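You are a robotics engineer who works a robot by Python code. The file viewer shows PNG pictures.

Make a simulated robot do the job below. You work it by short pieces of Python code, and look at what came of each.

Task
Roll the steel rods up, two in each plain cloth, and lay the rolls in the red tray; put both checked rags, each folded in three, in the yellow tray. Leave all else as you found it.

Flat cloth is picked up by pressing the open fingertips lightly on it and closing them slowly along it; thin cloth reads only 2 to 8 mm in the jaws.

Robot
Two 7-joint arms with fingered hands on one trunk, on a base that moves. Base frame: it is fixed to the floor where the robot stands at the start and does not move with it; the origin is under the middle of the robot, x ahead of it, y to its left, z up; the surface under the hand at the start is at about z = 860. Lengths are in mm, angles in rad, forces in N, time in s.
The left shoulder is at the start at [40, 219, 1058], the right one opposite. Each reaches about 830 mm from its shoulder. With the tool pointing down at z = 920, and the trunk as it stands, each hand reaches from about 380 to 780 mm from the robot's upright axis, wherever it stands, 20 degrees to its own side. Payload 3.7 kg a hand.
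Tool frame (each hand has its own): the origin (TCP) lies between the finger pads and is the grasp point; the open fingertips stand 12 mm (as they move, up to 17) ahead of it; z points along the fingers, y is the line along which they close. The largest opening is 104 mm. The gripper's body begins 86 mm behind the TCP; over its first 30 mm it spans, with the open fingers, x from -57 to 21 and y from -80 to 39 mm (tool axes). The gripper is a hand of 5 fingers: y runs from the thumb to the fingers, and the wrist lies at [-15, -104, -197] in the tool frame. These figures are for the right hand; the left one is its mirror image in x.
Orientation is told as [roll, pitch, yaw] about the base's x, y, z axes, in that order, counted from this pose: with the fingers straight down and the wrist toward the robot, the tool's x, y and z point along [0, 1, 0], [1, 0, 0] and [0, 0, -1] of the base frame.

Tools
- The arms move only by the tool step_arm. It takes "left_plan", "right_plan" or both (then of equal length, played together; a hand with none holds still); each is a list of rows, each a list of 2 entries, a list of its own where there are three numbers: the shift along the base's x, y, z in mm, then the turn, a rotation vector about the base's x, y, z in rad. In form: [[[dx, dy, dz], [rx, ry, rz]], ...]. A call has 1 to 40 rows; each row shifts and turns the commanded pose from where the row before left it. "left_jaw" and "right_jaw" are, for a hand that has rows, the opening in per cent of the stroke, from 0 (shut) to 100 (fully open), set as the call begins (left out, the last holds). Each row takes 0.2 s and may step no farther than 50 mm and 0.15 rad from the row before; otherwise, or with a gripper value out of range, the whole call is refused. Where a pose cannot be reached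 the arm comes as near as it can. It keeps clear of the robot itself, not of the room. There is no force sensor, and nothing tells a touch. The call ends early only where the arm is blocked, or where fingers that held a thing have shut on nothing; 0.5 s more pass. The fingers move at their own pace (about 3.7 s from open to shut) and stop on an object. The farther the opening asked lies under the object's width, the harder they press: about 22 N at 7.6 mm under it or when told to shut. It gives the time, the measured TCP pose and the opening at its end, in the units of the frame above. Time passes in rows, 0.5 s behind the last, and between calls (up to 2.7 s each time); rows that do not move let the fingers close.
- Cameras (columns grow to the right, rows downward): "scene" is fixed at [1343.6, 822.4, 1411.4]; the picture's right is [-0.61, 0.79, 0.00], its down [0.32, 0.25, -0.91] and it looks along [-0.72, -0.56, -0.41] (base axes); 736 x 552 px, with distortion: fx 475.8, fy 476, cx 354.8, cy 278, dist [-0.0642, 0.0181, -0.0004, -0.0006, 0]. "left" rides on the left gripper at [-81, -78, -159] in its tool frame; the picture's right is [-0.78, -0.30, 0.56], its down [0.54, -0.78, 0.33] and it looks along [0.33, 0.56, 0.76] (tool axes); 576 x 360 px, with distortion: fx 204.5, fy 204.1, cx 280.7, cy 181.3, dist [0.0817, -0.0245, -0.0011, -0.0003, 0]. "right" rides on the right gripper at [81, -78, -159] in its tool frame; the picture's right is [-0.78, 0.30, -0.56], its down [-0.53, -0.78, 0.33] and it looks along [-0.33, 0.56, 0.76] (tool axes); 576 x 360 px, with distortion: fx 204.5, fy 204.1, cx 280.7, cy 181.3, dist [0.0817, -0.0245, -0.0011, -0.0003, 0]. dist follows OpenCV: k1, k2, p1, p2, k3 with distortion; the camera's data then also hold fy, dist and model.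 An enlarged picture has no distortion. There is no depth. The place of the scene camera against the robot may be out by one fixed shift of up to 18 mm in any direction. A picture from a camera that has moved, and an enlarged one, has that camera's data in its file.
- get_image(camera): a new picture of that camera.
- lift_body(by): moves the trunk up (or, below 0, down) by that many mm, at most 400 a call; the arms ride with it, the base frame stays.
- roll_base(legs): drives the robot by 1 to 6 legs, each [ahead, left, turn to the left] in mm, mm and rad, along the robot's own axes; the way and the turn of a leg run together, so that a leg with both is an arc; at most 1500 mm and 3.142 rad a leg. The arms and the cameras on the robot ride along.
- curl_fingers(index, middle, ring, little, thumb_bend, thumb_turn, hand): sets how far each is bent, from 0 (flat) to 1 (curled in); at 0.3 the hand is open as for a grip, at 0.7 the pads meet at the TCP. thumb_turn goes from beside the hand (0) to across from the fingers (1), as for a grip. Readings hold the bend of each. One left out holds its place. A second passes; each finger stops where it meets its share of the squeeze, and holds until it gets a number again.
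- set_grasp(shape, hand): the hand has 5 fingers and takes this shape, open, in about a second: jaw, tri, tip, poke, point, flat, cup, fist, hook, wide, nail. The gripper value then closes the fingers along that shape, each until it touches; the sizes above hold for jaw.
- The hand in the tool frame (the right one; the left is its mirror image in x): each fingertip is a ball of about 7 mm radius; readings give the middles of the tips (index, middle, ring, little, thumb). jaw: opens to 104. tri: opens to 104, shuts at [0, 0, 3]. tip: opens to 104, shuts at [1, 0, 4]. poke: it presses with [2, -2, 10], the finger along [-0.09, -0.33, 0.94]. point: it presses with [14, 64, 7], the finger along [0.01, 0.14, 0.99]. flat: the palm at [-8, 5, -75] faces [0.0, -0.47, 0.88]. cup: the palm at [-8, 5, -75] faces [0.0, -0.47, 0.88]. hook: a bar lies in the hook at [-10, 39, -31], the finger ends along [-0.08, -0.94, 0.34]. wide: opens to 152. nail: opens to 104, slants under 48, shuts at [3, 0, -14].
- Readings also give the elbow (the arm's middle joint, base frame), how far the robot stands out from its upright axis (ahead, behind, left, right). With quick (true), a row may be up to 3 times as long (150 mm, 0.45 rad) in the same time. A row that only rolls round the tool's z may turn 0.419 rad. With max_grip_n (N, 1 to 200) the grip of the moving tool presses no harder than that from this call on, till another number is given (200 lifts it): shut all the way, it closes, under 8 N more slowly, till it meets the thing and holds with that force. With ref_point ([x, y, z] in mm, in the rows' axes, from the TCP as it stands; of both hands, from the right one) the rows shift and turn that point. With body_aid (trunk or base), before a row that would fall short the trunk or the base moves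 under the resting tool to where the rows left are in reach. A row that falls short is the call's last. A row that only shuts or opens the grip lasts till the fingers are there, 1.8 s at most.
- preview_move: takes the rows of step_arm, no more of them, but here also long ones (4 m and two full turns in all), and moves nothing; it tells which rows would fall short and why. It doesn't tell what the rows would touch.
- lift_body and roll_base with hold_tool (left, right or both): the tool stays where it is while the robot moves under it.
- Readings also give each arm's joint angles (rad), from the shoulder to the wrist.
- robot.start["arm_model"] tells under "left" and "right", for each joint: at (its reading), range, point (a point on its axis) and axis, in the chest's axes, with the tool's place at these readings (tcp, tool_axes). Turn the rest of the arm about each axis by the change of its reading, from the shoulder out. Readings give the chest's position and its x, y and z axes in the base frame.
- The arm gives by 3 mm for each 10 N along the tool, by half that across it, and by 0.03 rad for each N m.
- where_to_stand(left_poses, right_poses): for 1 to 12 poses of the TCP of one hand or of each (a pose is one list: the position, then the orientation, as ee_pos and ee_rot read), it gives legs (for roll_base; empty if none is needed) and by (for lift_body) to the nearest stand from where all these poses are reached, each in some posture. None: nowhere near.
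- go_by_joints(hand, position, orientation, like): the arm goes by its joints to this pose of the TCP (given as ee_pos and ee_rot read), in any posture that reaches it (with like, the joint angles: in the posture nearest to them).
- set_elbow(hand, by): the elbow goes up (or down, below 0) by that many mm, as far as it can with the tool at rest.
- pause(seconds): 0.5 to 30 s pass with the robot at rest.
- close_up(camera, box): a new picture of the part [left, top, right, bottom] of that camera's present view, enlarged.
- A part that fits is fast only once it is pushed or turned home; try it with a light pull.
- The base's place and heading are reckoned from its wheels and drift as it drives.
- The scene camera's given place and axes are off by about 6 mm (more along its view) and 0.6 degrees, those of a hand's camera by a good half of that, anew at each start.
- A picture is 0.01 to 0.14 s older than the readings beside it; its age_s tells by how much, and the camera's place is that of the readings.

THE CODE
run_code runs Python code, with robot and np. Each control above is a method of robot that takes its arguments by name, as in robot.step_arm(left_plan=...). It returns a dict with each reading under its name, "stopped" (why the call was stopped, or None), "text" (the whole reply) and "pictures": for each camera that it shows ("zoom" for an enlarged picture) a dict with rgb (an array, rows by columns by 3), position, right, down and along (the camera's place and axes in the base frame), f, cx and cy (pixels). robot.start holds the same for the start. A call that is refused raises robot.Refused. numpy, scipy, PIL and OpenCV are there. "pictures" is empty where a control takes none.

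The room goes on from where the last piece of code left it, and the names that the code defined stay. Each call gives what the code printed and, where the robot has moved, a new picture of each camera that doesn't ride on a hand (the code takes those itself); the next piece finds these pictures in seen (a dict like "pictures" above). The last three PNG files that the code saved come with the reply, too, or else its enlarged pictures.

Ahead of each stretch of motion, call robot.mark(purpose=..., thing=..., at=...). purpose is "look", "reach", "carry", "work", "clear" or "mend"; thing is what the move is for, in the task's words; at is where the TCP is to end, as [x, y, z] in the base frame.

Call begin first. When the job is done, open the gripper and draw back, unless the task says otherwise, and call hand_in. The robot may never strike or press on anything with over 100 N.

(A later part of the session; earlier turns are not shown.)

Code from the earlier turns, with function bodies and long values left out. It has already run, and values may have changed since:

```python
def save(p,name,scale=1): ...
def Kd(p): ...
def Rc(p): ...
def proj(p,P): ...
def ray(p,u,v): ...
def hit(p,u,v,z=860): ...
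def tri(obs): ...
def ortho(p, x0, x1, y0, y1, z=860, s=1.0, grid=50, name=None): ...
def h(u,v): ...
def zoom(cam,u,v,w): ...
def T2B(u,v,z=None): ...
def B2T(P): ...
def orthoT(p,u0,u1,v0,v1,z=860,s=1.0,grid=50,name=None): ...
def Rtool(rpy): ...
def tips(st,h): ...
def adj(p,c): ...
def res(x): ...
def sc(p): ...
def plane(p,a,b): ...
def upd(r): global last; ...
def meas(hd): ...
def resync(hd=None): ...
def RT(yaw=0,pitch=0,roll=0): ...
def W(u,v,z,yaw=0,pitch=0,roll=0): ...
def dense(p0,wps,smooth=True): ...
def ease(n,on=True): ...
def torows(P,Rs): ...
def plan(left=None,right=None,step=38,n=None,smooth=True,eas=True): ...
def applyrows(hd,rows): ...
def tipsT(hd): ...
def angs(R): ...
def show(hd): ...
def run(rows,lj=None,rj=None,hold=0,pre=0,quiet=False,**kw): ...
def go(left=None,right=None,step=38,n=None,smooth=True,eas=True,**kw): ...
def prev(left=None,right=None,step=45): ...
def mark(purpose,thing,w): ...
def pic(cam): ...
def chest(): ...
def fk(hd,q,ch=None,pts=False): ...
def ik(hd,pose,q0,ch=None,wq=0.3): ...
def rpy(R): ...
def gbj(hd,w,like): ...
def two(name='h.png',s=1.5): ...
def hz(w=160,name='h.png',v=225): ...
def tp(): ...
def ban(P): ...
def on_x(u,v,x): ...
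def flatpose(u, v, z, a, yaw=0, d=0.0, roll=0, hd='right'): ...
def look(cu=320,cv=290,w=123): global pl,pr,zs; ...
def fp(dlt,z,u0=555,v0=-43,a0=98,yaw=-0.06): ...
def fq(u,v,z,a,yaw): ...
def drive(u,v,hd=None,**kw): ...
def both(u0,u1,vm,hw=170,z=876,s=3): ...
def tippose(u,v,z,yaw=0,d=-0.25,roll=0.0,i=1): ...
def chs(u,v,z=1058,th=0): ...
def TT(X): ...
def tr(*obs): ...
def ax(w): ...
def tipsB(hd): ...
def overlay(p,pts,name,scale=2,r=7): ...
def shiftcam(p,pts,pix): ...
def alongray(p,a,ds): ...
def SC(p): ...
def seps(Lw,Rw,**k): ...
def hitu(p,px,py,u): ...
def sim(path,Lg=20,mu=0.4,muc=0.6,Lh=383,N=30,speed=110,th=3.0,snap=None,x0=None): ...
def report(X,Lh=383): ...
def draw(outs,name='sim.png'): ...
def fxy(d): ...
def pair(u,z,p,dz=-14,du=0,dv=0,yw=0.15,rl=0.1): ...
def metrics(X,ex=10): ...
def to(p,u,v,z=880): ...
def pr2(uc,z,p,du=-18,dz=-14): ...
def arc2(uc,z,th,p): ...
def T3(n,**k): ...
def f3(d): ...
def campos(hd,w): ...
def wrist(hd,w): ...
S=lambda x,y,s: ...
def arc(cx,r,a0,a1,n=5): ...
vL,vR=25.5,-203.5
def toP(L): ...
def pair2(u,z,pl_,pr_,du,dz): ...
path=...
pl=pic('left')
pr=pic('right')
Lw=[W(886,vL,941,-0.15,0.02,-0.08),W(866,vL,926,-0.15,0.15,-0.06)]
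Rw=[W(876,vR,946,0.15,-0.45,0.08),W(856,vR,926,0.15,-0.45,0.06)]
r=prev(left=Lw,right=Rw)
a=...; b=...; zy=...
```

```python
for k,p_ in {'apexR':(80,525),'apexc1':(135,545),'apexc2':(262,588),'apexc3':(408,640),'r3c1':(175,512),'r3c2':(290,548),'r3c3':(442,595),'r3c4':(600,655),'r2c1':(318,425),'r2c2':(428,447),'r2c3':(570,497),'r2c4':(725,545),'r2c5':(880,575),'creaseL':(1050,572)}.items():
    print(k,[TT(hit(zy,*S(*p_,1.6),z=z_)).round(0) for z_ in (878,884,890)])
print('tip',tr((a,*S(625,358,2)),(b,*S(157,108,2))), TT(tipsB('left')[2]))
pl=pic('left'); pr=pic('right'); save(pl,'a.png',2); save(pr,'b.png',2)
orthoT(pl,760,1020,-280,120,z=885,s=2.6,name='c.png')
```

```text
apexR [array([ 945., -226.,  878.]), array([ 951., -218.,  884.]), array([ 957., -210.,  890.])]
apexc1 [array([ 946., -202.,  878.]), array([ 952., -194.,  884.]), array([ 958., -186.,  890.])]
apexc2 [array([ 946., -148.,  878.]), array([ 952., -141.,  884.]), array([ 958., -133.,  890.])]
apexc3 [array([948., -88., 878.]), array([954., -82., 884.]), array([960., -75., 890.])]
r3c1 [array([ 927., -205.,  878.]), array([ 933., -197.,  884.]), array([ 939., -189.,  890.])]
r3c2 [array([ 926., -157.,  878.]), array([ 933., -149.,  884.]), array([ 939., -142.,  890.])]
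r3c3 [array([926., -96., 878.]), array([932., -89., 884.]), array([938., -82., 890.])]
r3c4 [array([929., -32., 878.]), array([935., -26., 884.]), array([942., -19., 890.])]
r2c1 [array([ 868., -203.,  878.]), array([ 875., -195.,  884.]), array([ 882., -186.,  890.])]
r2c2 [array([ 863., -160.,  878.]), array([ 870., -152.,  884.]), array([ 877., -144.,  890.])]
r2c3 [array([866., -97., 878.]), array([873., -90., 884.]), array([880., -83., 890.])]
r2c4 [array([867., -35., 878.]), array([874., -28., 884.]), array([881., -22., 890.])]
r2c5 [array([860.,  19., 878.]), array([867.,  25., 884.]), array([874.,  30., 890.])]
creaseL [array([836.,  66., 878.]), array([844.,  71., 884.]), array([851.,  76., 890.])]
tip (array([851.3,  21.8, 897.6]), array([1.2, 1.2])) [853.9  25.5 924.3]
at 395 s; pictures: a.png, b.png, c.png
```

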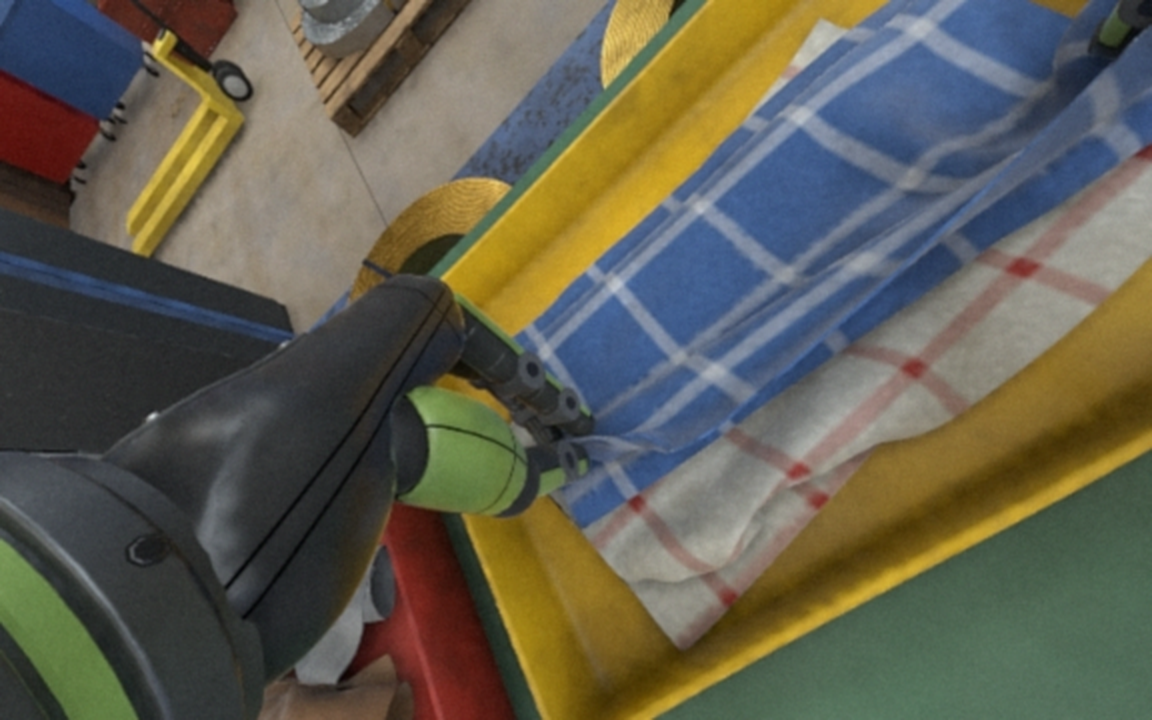

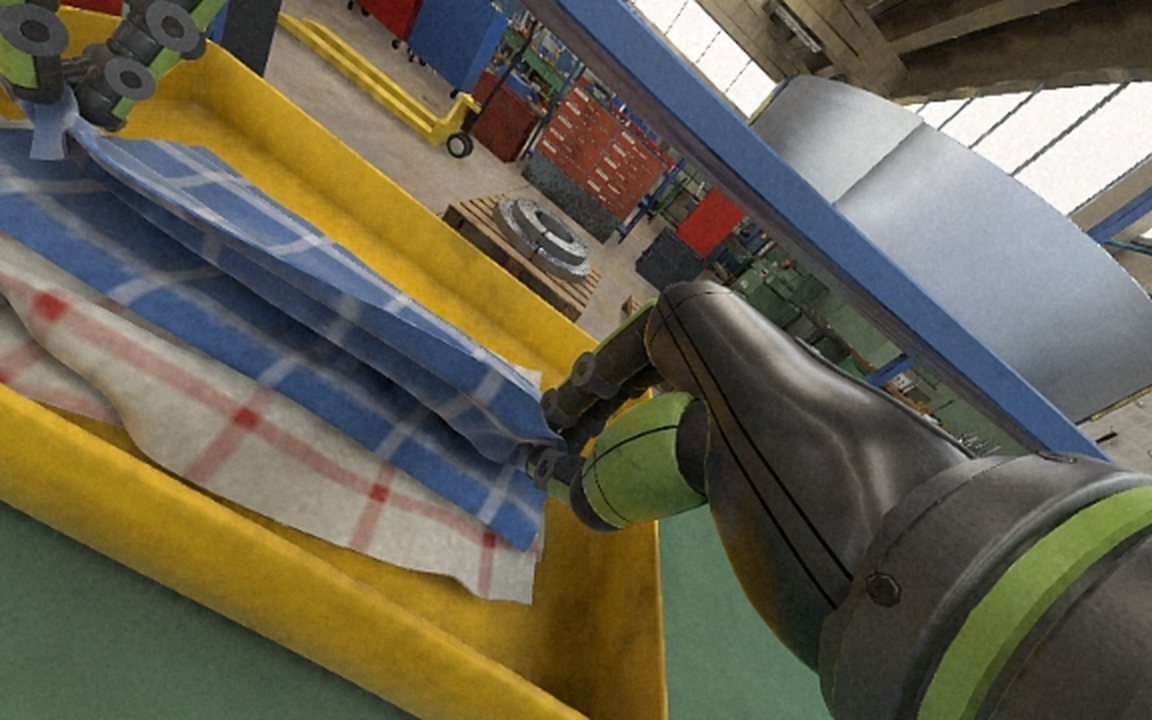

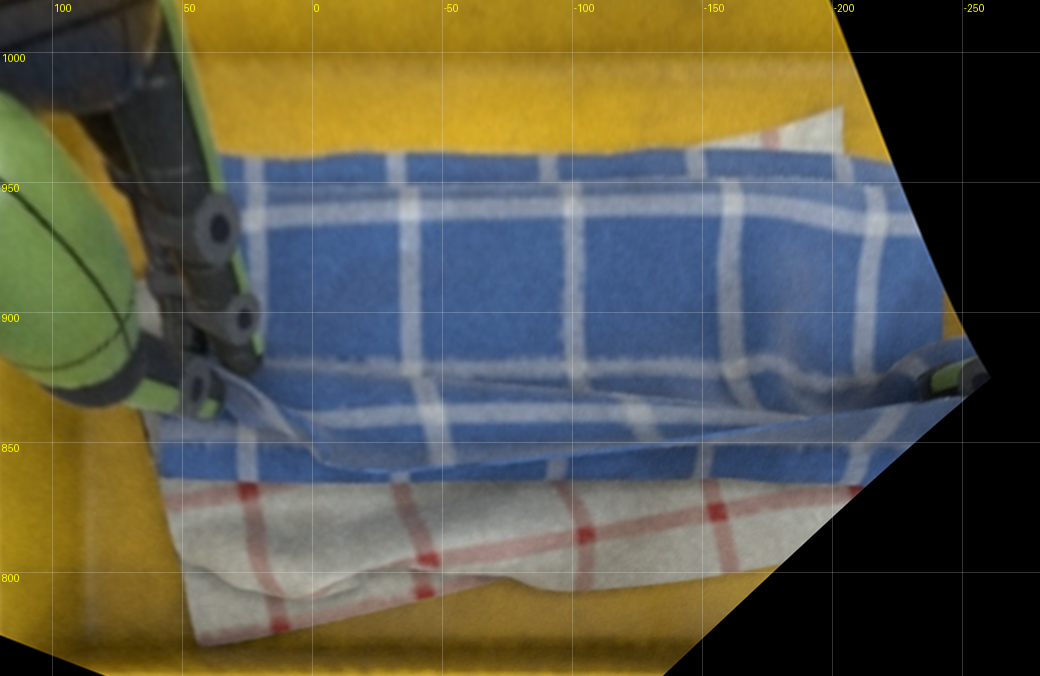

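```python
actual=[(975,1282),(930,1243),(865,1176),(853,1160),(868,1135),(915,1088),(950,1052),(982,1026),(1001,1008),(994,995),(966,990),(932,982),(900,963),(876,946),(856,926)]
head=actual[:8]
A=head+[(1006,995),(1006,978),(978,971),(945,964),(915,950),(890,933),(875,918)]
B=head+[(1008,990),(1008,972),(982,964),(950,957),(920,945),(895,930),(880,916)]
outs=[]
for Lg in (10,12,14):
    for nm,c in(('actual',actual),('A',A),('B',B)):
        o=sim(toP(c),Lg=Lg,mu=0.5,Lh=386,N=27,wall=-52); m=metrics(o[-1]); print(Lg,nm,'hem,f1,f2,end u',947-m[:4],'layers',m[4:])
        if Lg==12: outs.append(o)
draw(outs,'a.png')
```

```text
10 actual hem,f1,f2,end u [969. 826. 949. 840.] layers [143. 123. 109.]
10 A hem,f1,f2,end u [970. 827. 952. 859.] layers [143. 126.  93.]
10 B hem,f1,f2,end u [969. 826. 964. 864.] layers [143. 138. 100.]
12 actual hem,f1,f2,end u [966. 838. 947. 840.] layers [128. 109. 107.]
12 A hem,f1,f2,end u [966. 838. 953. 859.] layers [128. 115.  94.]
12 B hem,f1,f2,end u [966. 838. 962. 864.] layers [128. 124.  98.]
14 actual hem,f1,f2,end u [966. 839. 946. 840.] layers [127. 106. 106.]
14 A hem,f1,f2,end u [967. 840. 950. 859.] layers [127. 110.  91.]
14 B hem,f1,f2,end u [967. 840. 962. 864.] layers [127. 122.  98.]
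at 395 s; pictures: a.png
```

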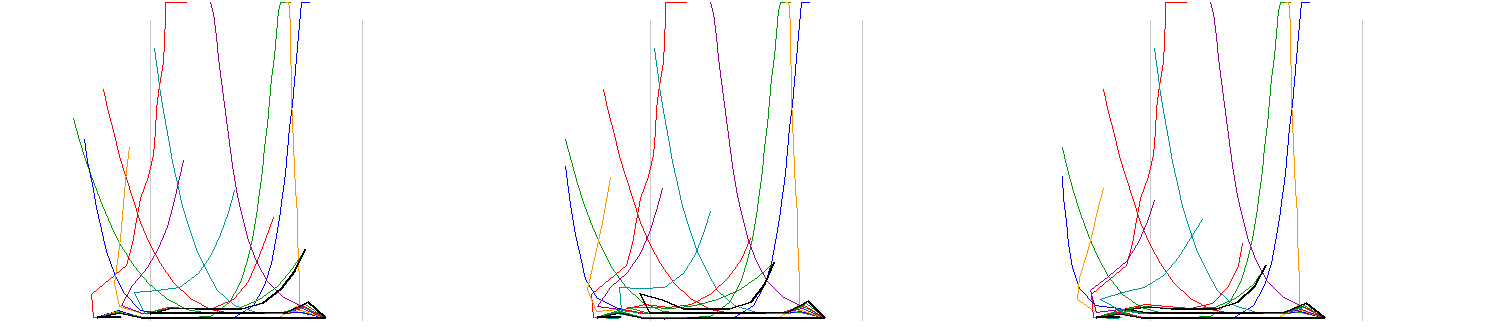

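```python
back=[(880,955),(920,990),(970,1005)]
def cand(uf,zf,r,ax):
    P=[(uf-2,zf+16),(uf,zf)]
    for th in (0.12,0.45,0.8,1.1,1.25):
        P.append((ax+6-r*np.sin(th)*(1+0.12*th),882+r*np.cos(th)*(1+0.12*th)))
    return P
outs=[]
for uf,zf,r,ax in [(1008,972,82,978),(1008,965,76,982),(1008,958,70,986),(1000,965,76,978),(1000,972,88,975),(1012,965,85,985)]:
    c=actual[:8]+cand(uf,zf,r,ax)
    res=[]
    for Lg in (11,13):
        o=sim(toP(c),Lg=Lg,mu=0.5,Lh=386,N=27,wall=-52); m=metrics(o[-1]); res.append((947-m[1:4],m[4:]))
    outs.append(o); print(uf,zf,r,ax,np.round(c[-5:]).tolist(),res)
draw(outs[:3],'a.png'); draw(outs[3:],'b.png')
```

```text
1008 972 82 978 [[974.0, 965.0], [946.0, 960.0], [920.0, 945.0], [901.0, 924.0], [895.0, 912.0]] [(array([840., 968., 879.]), array([128., 127.,  89.])), (array([840., 966., 879.]), array([128., 127.,  88.]))]
1008 965 76 982 [[979.0, 959.0], [953.0, 954.0], [928.0, 940.0], [911.0, 921.0], [905.0, 910.0]] [(array([839., 977., 889.]), array([128., 138.,  88.])), (array([839., 976., 889.]), array([128., 137.,  87.]))]
1008 958 70 986 [[983.0, 952.0], [960.0, 948.0], [937.0, 935.0], [921.0, 918.0], [916.0, 907.0]] [(array([840., 982., 900.]), array([128., 142.,  82.])), (array([839., 981., 900.]), array([128., 142.,  81.]))]
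1000 965 76 978 [[975.0, 959.0], [949.0, 954.0], [924.0, 940.0], [907.0, 921.0], [901.0, 910.0]] [(array([839., 966., 885.]), array([128., 127.,  81.])), (array([839., 968., 885.]), array([128., 129.,  82.]))]
1000 972 88 975 [[970.0, 971.0], [941.0, 966.0], [912.0, 949.0], [892.0, 927.0], [885.0, 914.0]] [(array([840., 966., 869.]), array([128., 126.,  97.])), (array([839., 964., 869.]), array([128., 125.,  95.]))]
1012 965 85 985 [[981.0, 968.0], [952.0, 963.0], [924.0, 947.0], [905.0, 926.0], [898.0, 913.0]] [(array([840., 968., 882.]), array([128., 127.,  85.])), (array([839., 966., 882.]), array([128., 126.,  84.]))]
at 395 s; pictures: a.png, b.png
```

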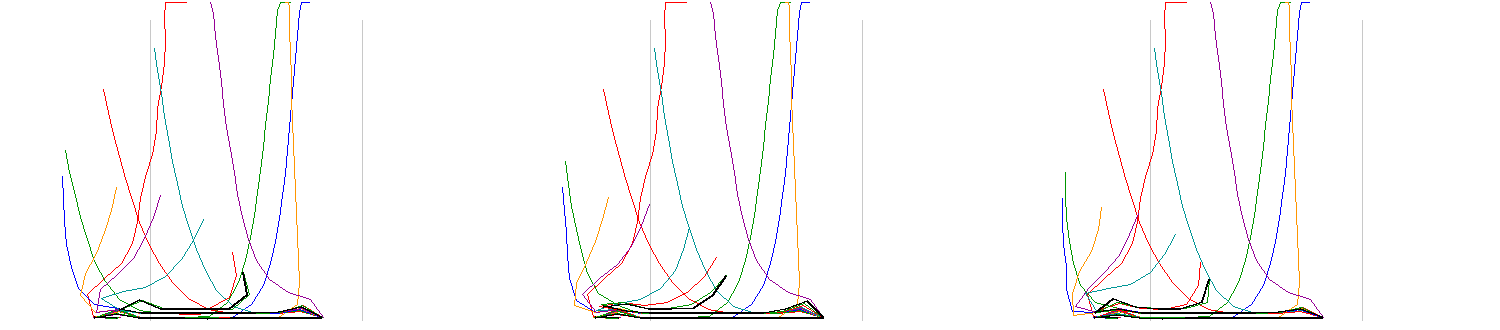

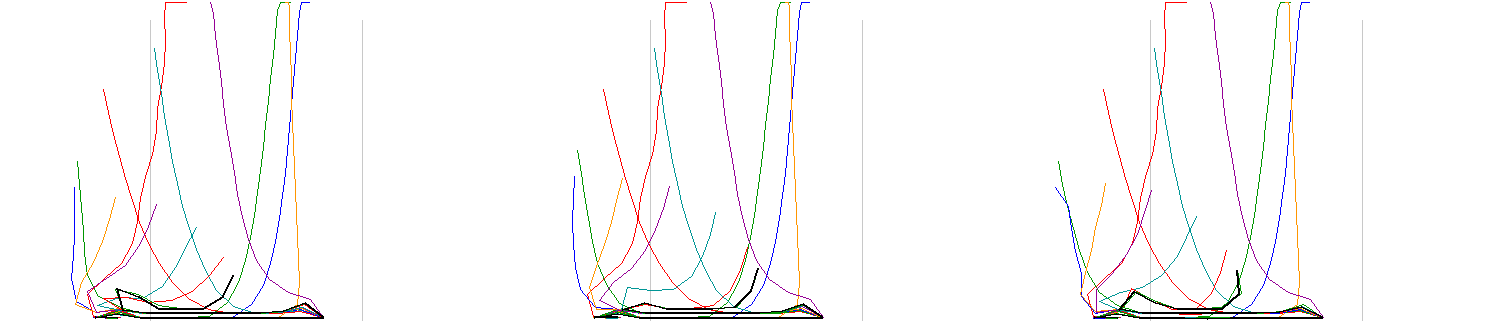

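```python
path=[pair2(878,978,-0.1,-0.45,7,-8),pair2(918,1007,-0.3,-0.5,4,-13),pair2(965,1018,-0.48,-0.55,0,-15),pair2(1004,1006,-0.6,-0.6,0,-15),pair2(1010,985,-0.62,-0.62,0,-15),pair2(1008,967,-0.62,-0.62,0,-14)]
Lw=[p[0] for p in path]; Rw=[p[1] for p in path]
r=prev(left=Lw,right=Rw); print(seps(Lw,Rw,n=13))
if 'every row' in r['text']:
    mark('mend','blue checked rag, second fold at two thirds',Rw[-1])
    go(left=Lw,right=Rw,n=13)
    zy=sc(zoom('scene',185,345,210)); save(zy,'c.png',1.6)
    pl=pic('left'); pr=pic('right'); save(pl,'a.png',2); save(pr,'b.png',2)
```

```text
every row is in reach
left fingertips at the last pose, as now bent (base frame): [[982.0, 232.0, 951.0], [985.0, 252.0, 951.0], [937.0, 271.0, 1002.0], [933.0, 283.0, 1005.0], [971.0, 242.0, 943.0]]
right fingertips at the last pose, as now bent (base frame): [[1027.0, 28.0, 966.0], [1033.0, 12.0, 963.0], [1002.0, -24.0, 1016.0], [1003.0, -37.0, 1018.0], [1019.0, 18.0, 957.0]]
[229. 229. 229. 230. 230. 230. 230. 230. 230. 229. 229. 229. 229.]
left T [1008.6   24.4  953.2] ypr [-0.148 -0.618 -0.103] err [ 0.6 -1.1  0.2] w 0.0 q [ 1.48  0.36 -1.35  0.92  0.72 -0.5   0.78] t 398.2
right T [1008.  -203.8  967.4] ypr [ 0.151 -0.625  0.1  ] err [ 0.  -0.3  0.4] w 0.0 q [ 1.6   0.38 -1.58  0.94  0.8  -0.44  0.92] t 398.2
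at 398 s; pictures: scene, c.png, a.png, b.png
```

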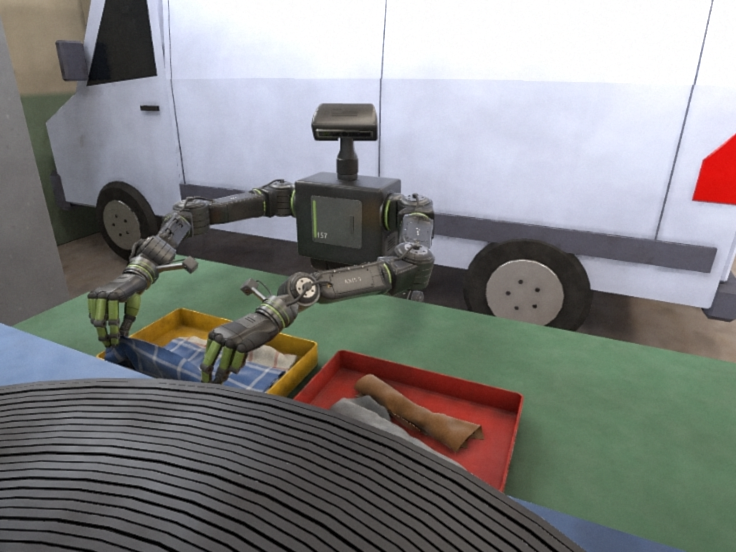

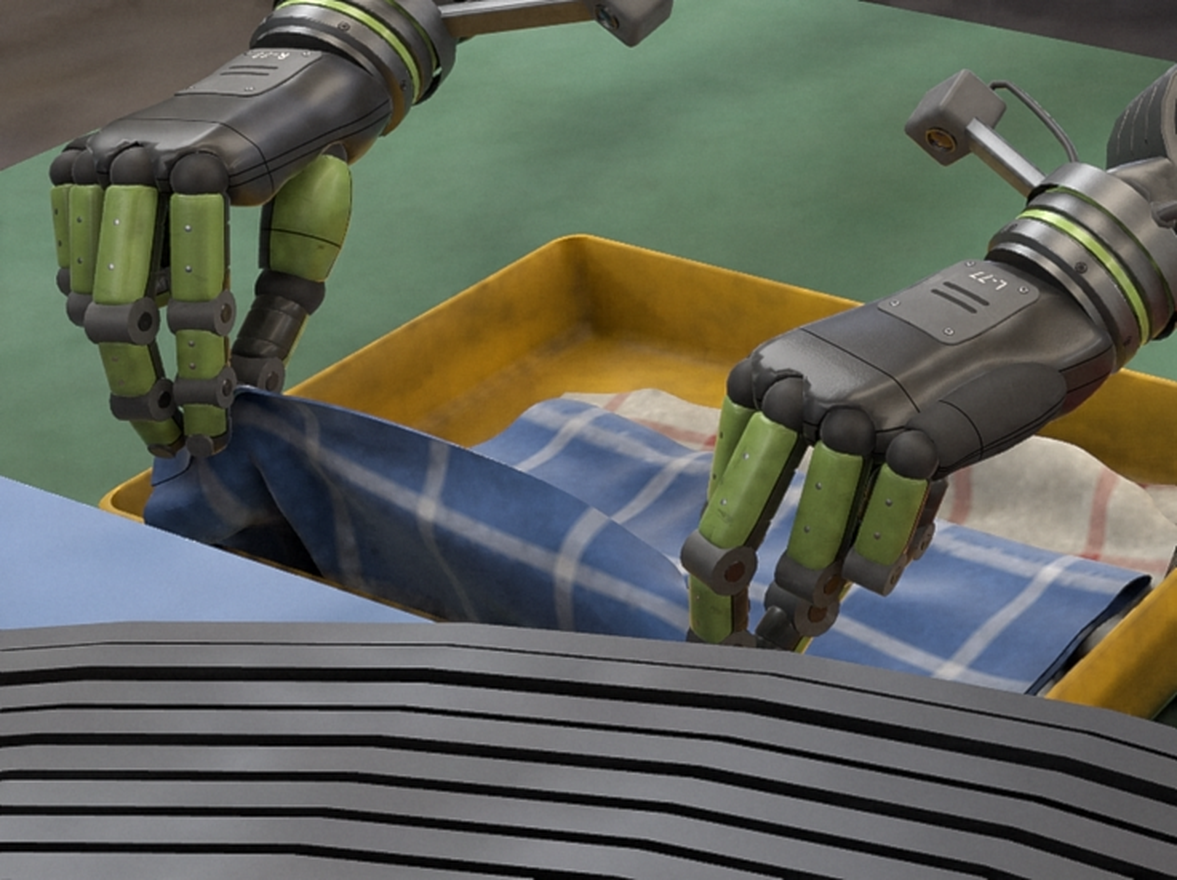

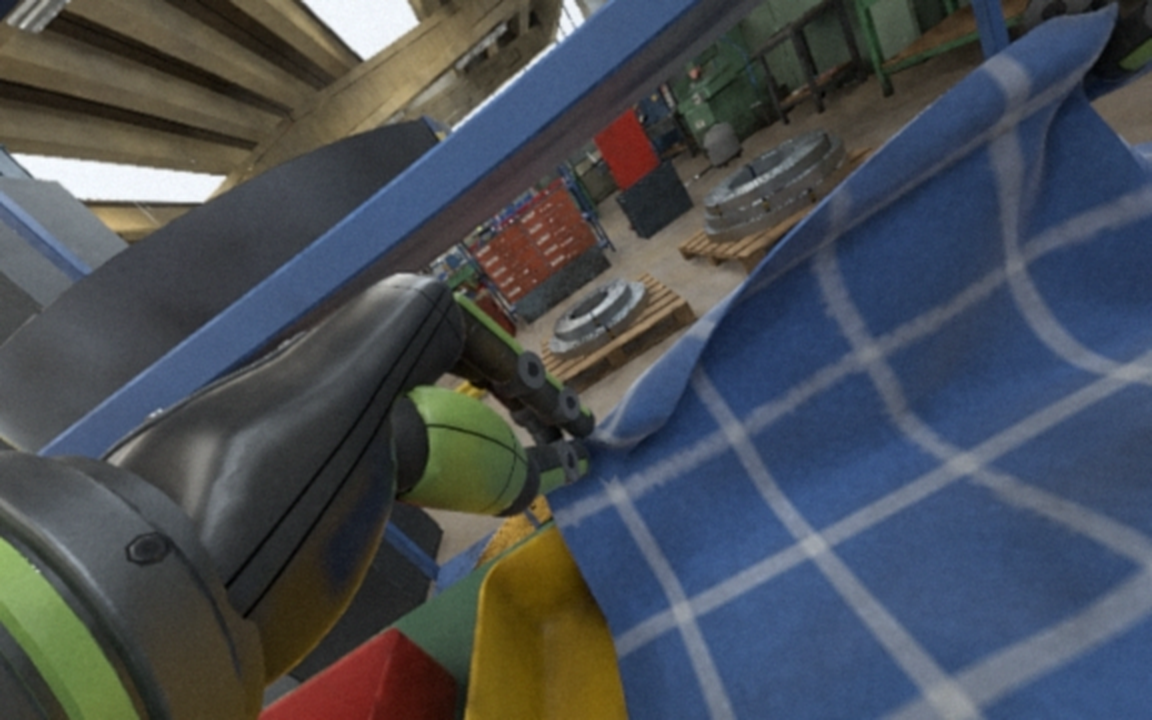

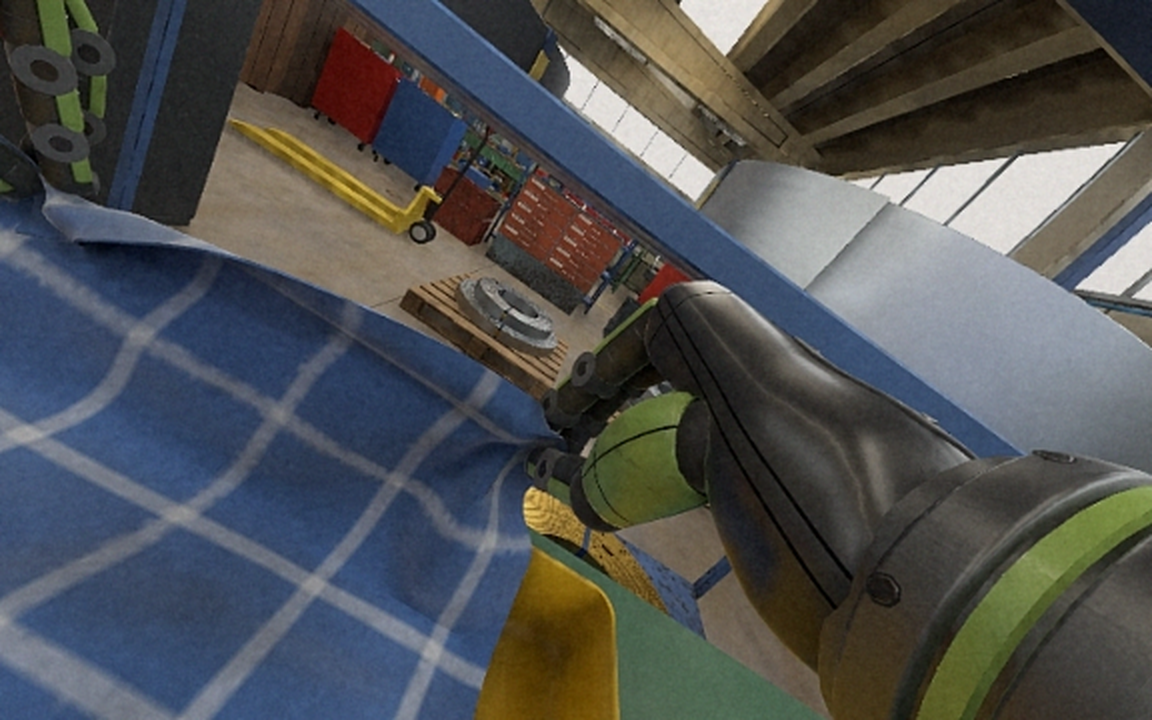

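```python
for k,a_,b_ in [('r2c4',(733,430),(140,335)),('r2c3',(868,355),(280,415)),('r2c2',(1013,262),(397,480)),('r3c4',(815,545),(20,437)),('r3c3',(963,465),(180,513)),('r3c2',(1125,372),(315,585))]:
    print(k,tr((pl,*S(*a_,2)),(pr,*S(*b_,2))))
for k,p_ in {'r3c5':(683,612),'r3c4':(815,545),'r3c3':(963,465),'r4c4':(950,700)}.items():
    print(k,[TT(hit(pl,*S(*p_,2),z=z_)).round(0) for z_ in (880,890)])
for k,p_ in {'r3c1':(433,652),'r3c2':(315,585),'r2c1':(487,545)}.items():
    print(k,[TT(hit(pr,*S(*p_,2),z=z_)).round(0) for z_ in (880,890,920)])
```

```text
r2c4 (array([991.2, -39.5, 919.9]), array([3.1, 3.1]))
r2c3 (array([989.5, -98.8, 920.2]), array([2.6, 2.6]))
r2c2 (array([ 985.5, -153.3,  925.7]), array([3.3, 3.3]))
r3c4 (array([961.3, -37.9, 881.1]), array([1.8, 1.8]))
r3c3 (array([960.9, -95.8, 883.9]), array([1.1, 1.1]))
r3c2 (array([ 958.5, -151.3,  887.9]), array([2., 2.]))
r3c5 [array([966.,  21., 880.]), array([959.,  19., 890.])]
r3c4 [array([964., -38., 880.]), array([957., -37., 890.])]
r3c3 [array([965., -98., 880.]), array([958., -93., 890.])]
r4c4 [array([911., -37., 880.]), array([907., -36., 890.])]
r3c1 [array([ 960., -206.,  880.]), array([ 954., -203.,  890.]), array([ 933., -196.,  920.])]
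r3c2 [array([ 962., -151.,  880.]), array([ 955., -152.,  890.]), array([ 934., -154.,  920.])]
r2c1 [array([1023., -212.,  880.]), array([1012., -210.,  890.]), array([ 981., -201.,  920.])]
at 398 s; pictures: none, as the robot has not moved
```

```python
path=[pair2(981,966,-0.5,-0.58,0,-13),pair2(953,962,-0.33,-0.53,4,-11),pair2(925,951,-0.15,-0.48,8,-8),pair2(900,937,0.02,-0.45,10,-4)]
Lw=[p[0] for p in path]; Rw=[p[1] for p in path]
r=prev(left=Lw,right=Rw)
if 'every row' in r['text']:
    mark('work','blue checked rag, fold in three in the yellow tray',W(872,vR,912))
    go(left=Lw,right=Rw,n=9)
    zy=sc(zoom('scene',200,345,200)); save(zy,'b.png',1.6)
    pl=pic('left'); pr=pic('right'); save(pl,'a.png',2)
    orthoT(pl,760,1020,-280,120,z=885,s=2.6,name='c.png')
```

```text
every row is in reach
left fingertips at the last pose, as now bent (base frame): [[885.0, 211.0, 930.0], [886.0, 230.0, 927.0], [878.0, 253.0, 997.0], [877.0, 265.0, 1000.0], [871.0, 220.0, 930.0]]
right fingertips at the last pose, as now bent (base frame): [[921.0, 5.0, 936.0], [927.0, -11.0, 933.0], [905.0, -44.0, 993.0], [906.0, -57.0, 995.0], [912.0, -6.0, 929.0]]
left T [910.1  24.2 933.5] ypr [-0.149  0.021 -0.103] err [ 0.1 -1.3  0.5] w 0.0 q [ 1.61  0.31 -1.33  0.88  1.26 -1.18  0.46] t 400.5
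right T [ 899.3 -204.1  937.7] ypr [ 0.149 -0.449  0.099] err [-0.7 -0.6  0.7] w 0.0 q [ 1.61  0.62 -1.57  1.5   0.75 -0.78  1.1 ] t 400.5
at 401 s; pictures: scene, b.png, a.png, c.png
```

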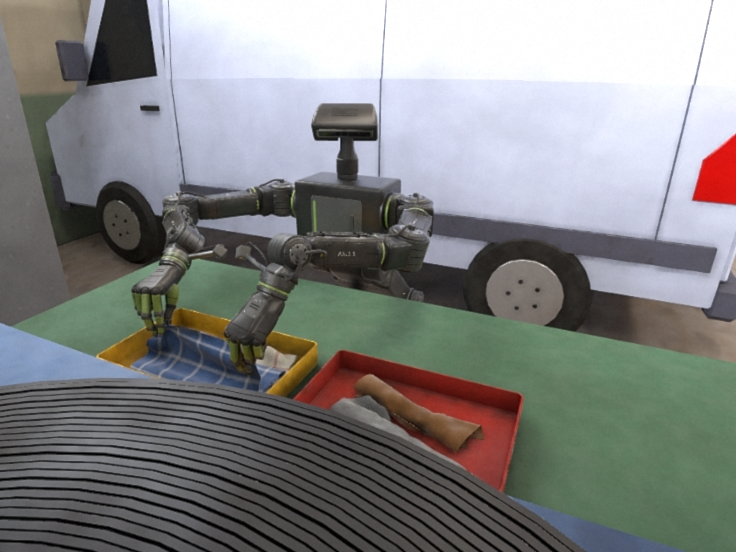

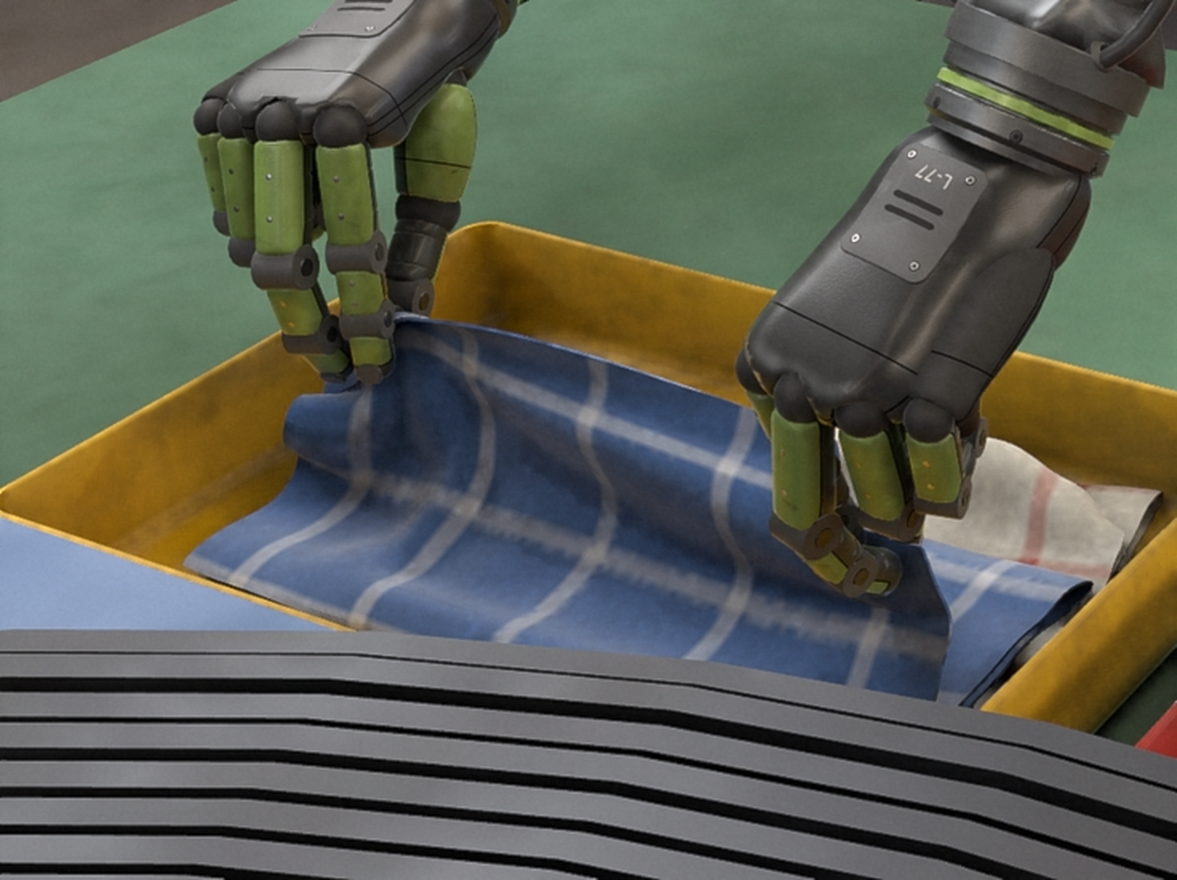

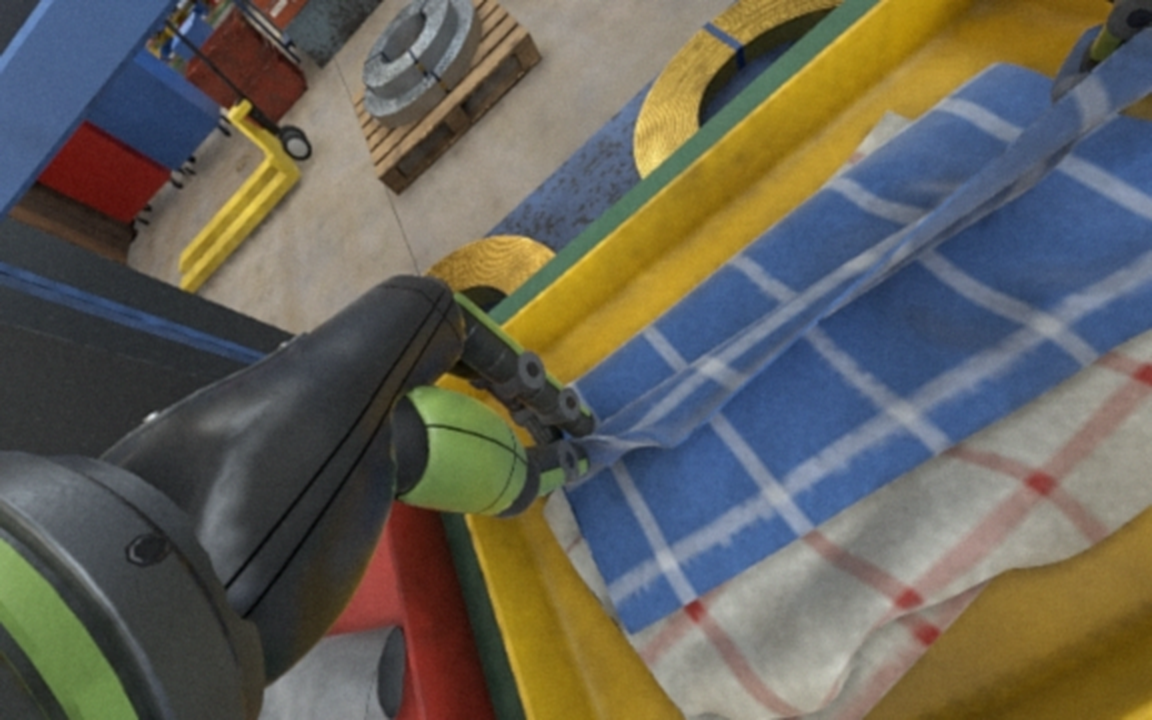

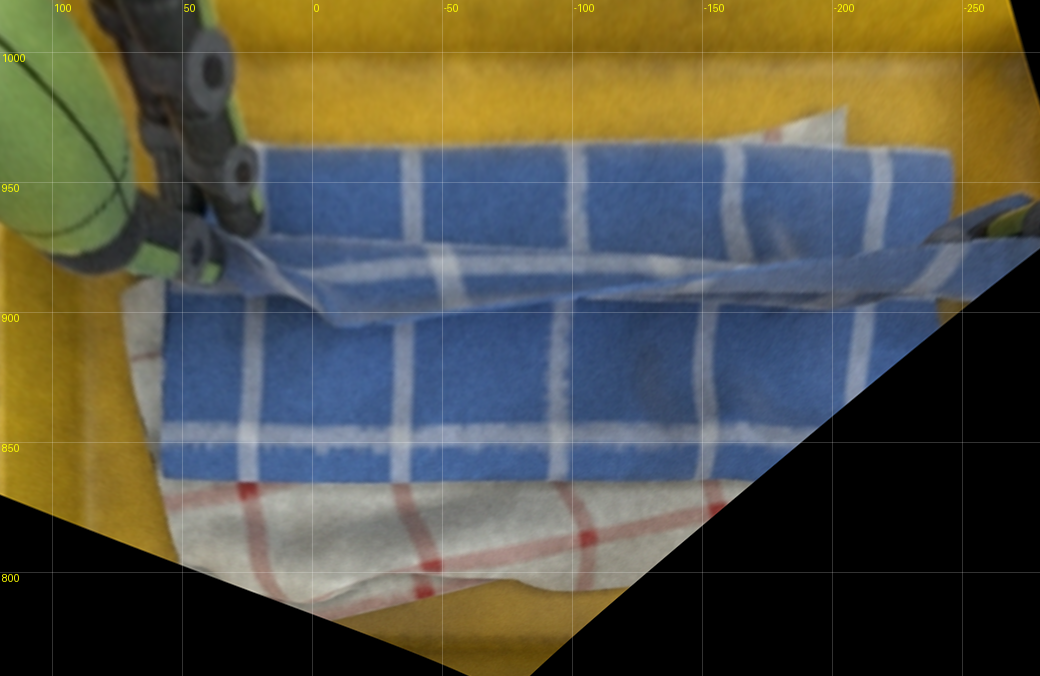

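```python
Lw=[W(892,vL,930,-0.15,0.16,-0.08),W(878,vL,926,-0.15,0.25,-0.06)]
Rw=[W(876,vR,927,0.15,-0.45,0.08),W(857,vR,915,0.15,-0.45,0.06)]
r=prev(left=Lw,right=Rw)
if 'every row' in r['text']:
    go(left=Lw,right=Rw,n=4)
    tp()
    zy=sc(zoom('scene',215,350,180)); save(zy,'c.png',1.6)
    pl=pic('left'); pr=pic('right'); save(pl,'a.png',2); save(pr,'b.png',2)
```

```text
every row is in reach
left fingertips at the last pose, as now bent (base frame): [[853.0, 204.0, 923.0], [854.0, 223.0, 920.0], [862.0, 244.0, 990.0], [861.0, 256.0, 994.0], [839.0, 213.0, 925.0]]
right fingertips at the last pose, as now bent (base frame): [[879.0, -5.0, 914.0], [885.0, -21.0, 911.0], [861.0, -52.0, 972.0], [862.0, -65.0, 975.0], [870.0, -16.0, 907.0]]
left T [878.3  24.1 926.3] ypr [-0.151  0.248 -0.056] err [ 0.3 -1.4  0.3] w 0.0 q [ 1.65  0.21 -1.34  0.71  1.34 -1.4   0.37] t 401.9
right T [ 855.9 -204.4  915.3] ypr [ 0.148 -0.445  0.067] err [-1.1 -0.9  0.3] w 0.0 q [ 1.57  0.7  -1.59  1.71  0.6  -0.9   1.24] t 401.9
left [[876.8, 13.6, 923.3], [882.6, 32.3, 920.5], [866.0, 25.7, 925.6]] [0.7, 0.7, 1.0, 1.0, 0.7, 1.0]
right [[856.6, -196.1, 913.6], [858.0, -212.9, 910.3], [845.1, -204.3, 907.0]] [0.71, 0.72, 1.0, 1.0, 0.65, 1.0]
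at 402 s; pictures: scene, c.png, a.png, b.png
```

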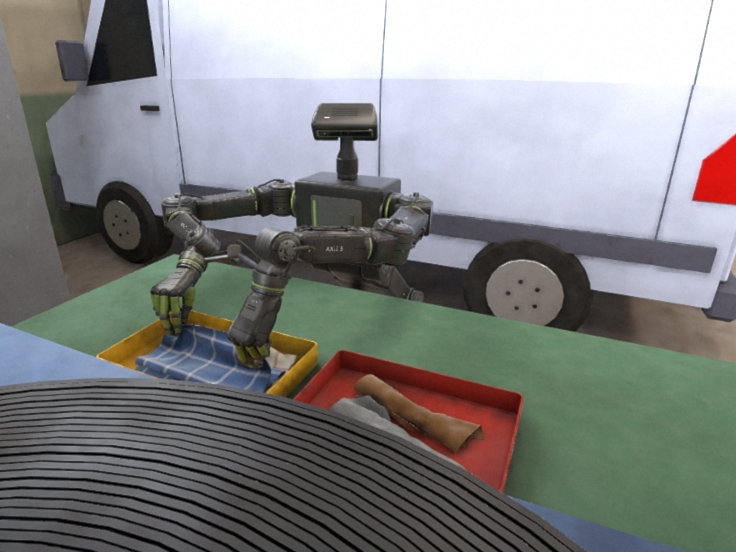

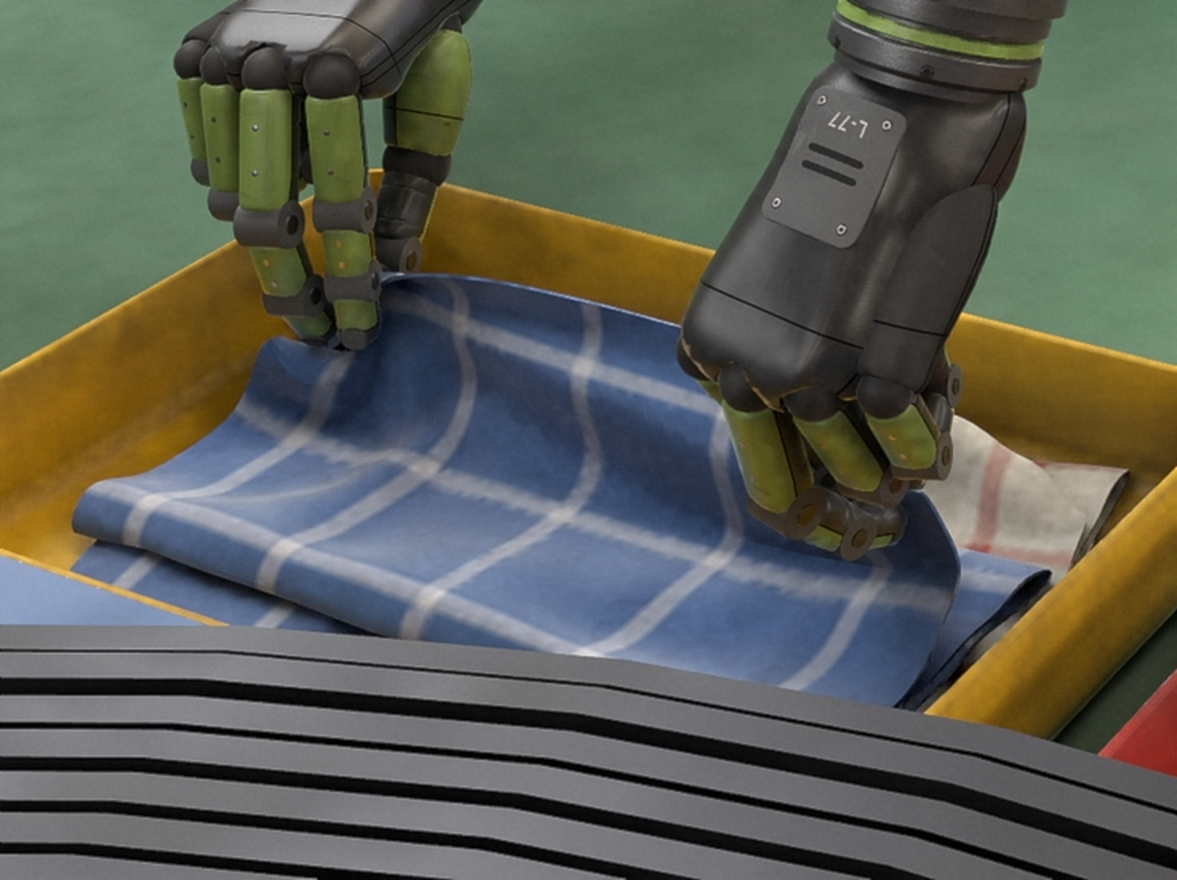

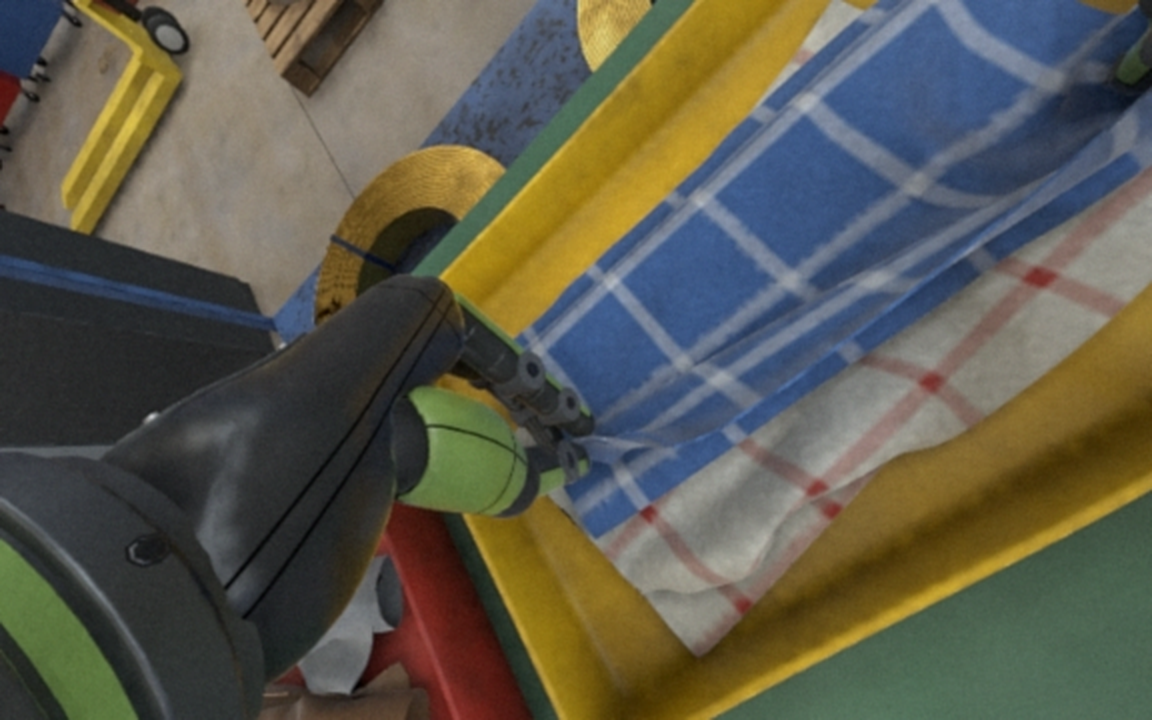

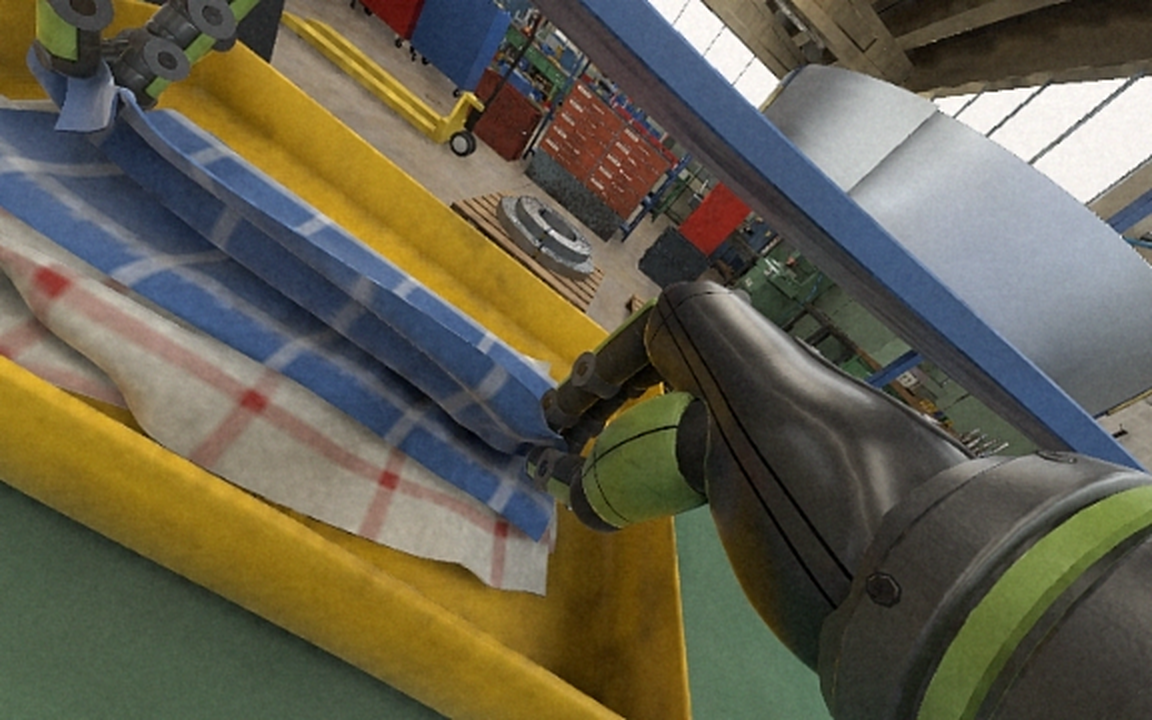

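```python
path=[pair2(885,965,0.0,-0.45,10,-4),pair2(925,993,-0.28,-0.5,5,-12),pair2(970,1002,-0.5,-0.56,0,-15),pair2(1004,990,-0.6,-0.6,0,-15),pair2(1008,968,-0.62,-0.62,0,-14)]
path2=[pair2(981,965,-0.5,-0.58,0,-13),pair2(953,960,-0.3,-0.53,5,-11),pair2(927,947,-0.05,-0.48,9,-7)]
Lw=[p[0] for p in path]; Rw=[p[1] for p in path]
Lw2=[p[0] for p in path2]; Rw2=[p[1] for p in path2]
r=prev(left=Lw+Lw2,right=Rw+Rw2)
if 'every row' in r['text']:
    mark('mend','blue checked rag, second fold at two thirds',Rw2[-1])
    go(left=Lw,right=Rw,n=11,quiet=True)
    go(left=Lw2,right=Rw2,n=7)
    zy=sc(zoom('scene',200,345,200)); save(zy,'b.png',1.6)
    pl=pic('left'); pr=pic('right'); save(pl,'a.png',2)
    orthoT(pl,760,1020,-280,120,z=885,s=2.6,name='c.png')
```

```text
every row is in reach
left fingertips at the last pose, as now bent (base frame): [[910.0, 217.0, 937.0], [912.0, 236.0, 935.0], [899.0, 258.0, 1003.0], [897.0, 270.0, 1007.0], [897.0, 226.0, 936.0]]
right fingertips at the last pose, as now bent (base frame): [[948.0, 10.0, 946.0], [953.0, -6.0, 943.0], [930.0, -39.0, 1002.0], [931.0, -52.0, 1004.0], [939.0, -1.0, 939.0]]
left T [936.3  23.6 940.6] ypr [-0.153 -0.049 -0.096] err [ 0.3 -1.9  0.6] w 0.0 q [ 1.62  0.26 -1.35  0.76  1.27 -1.08  0.4 ] t 407.8
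right T [ 926.9 -203.6  947.9] ypr [ 0.146 -0.475  0.105] err [-0.1 -0.1  0.9] w 0.0 q [ 1.59  0.57 -1.54  1.36  0.77 -0.73  1.03] t 407.8
at 408 s; pictures: scene, b.png, a.png, c.png
```

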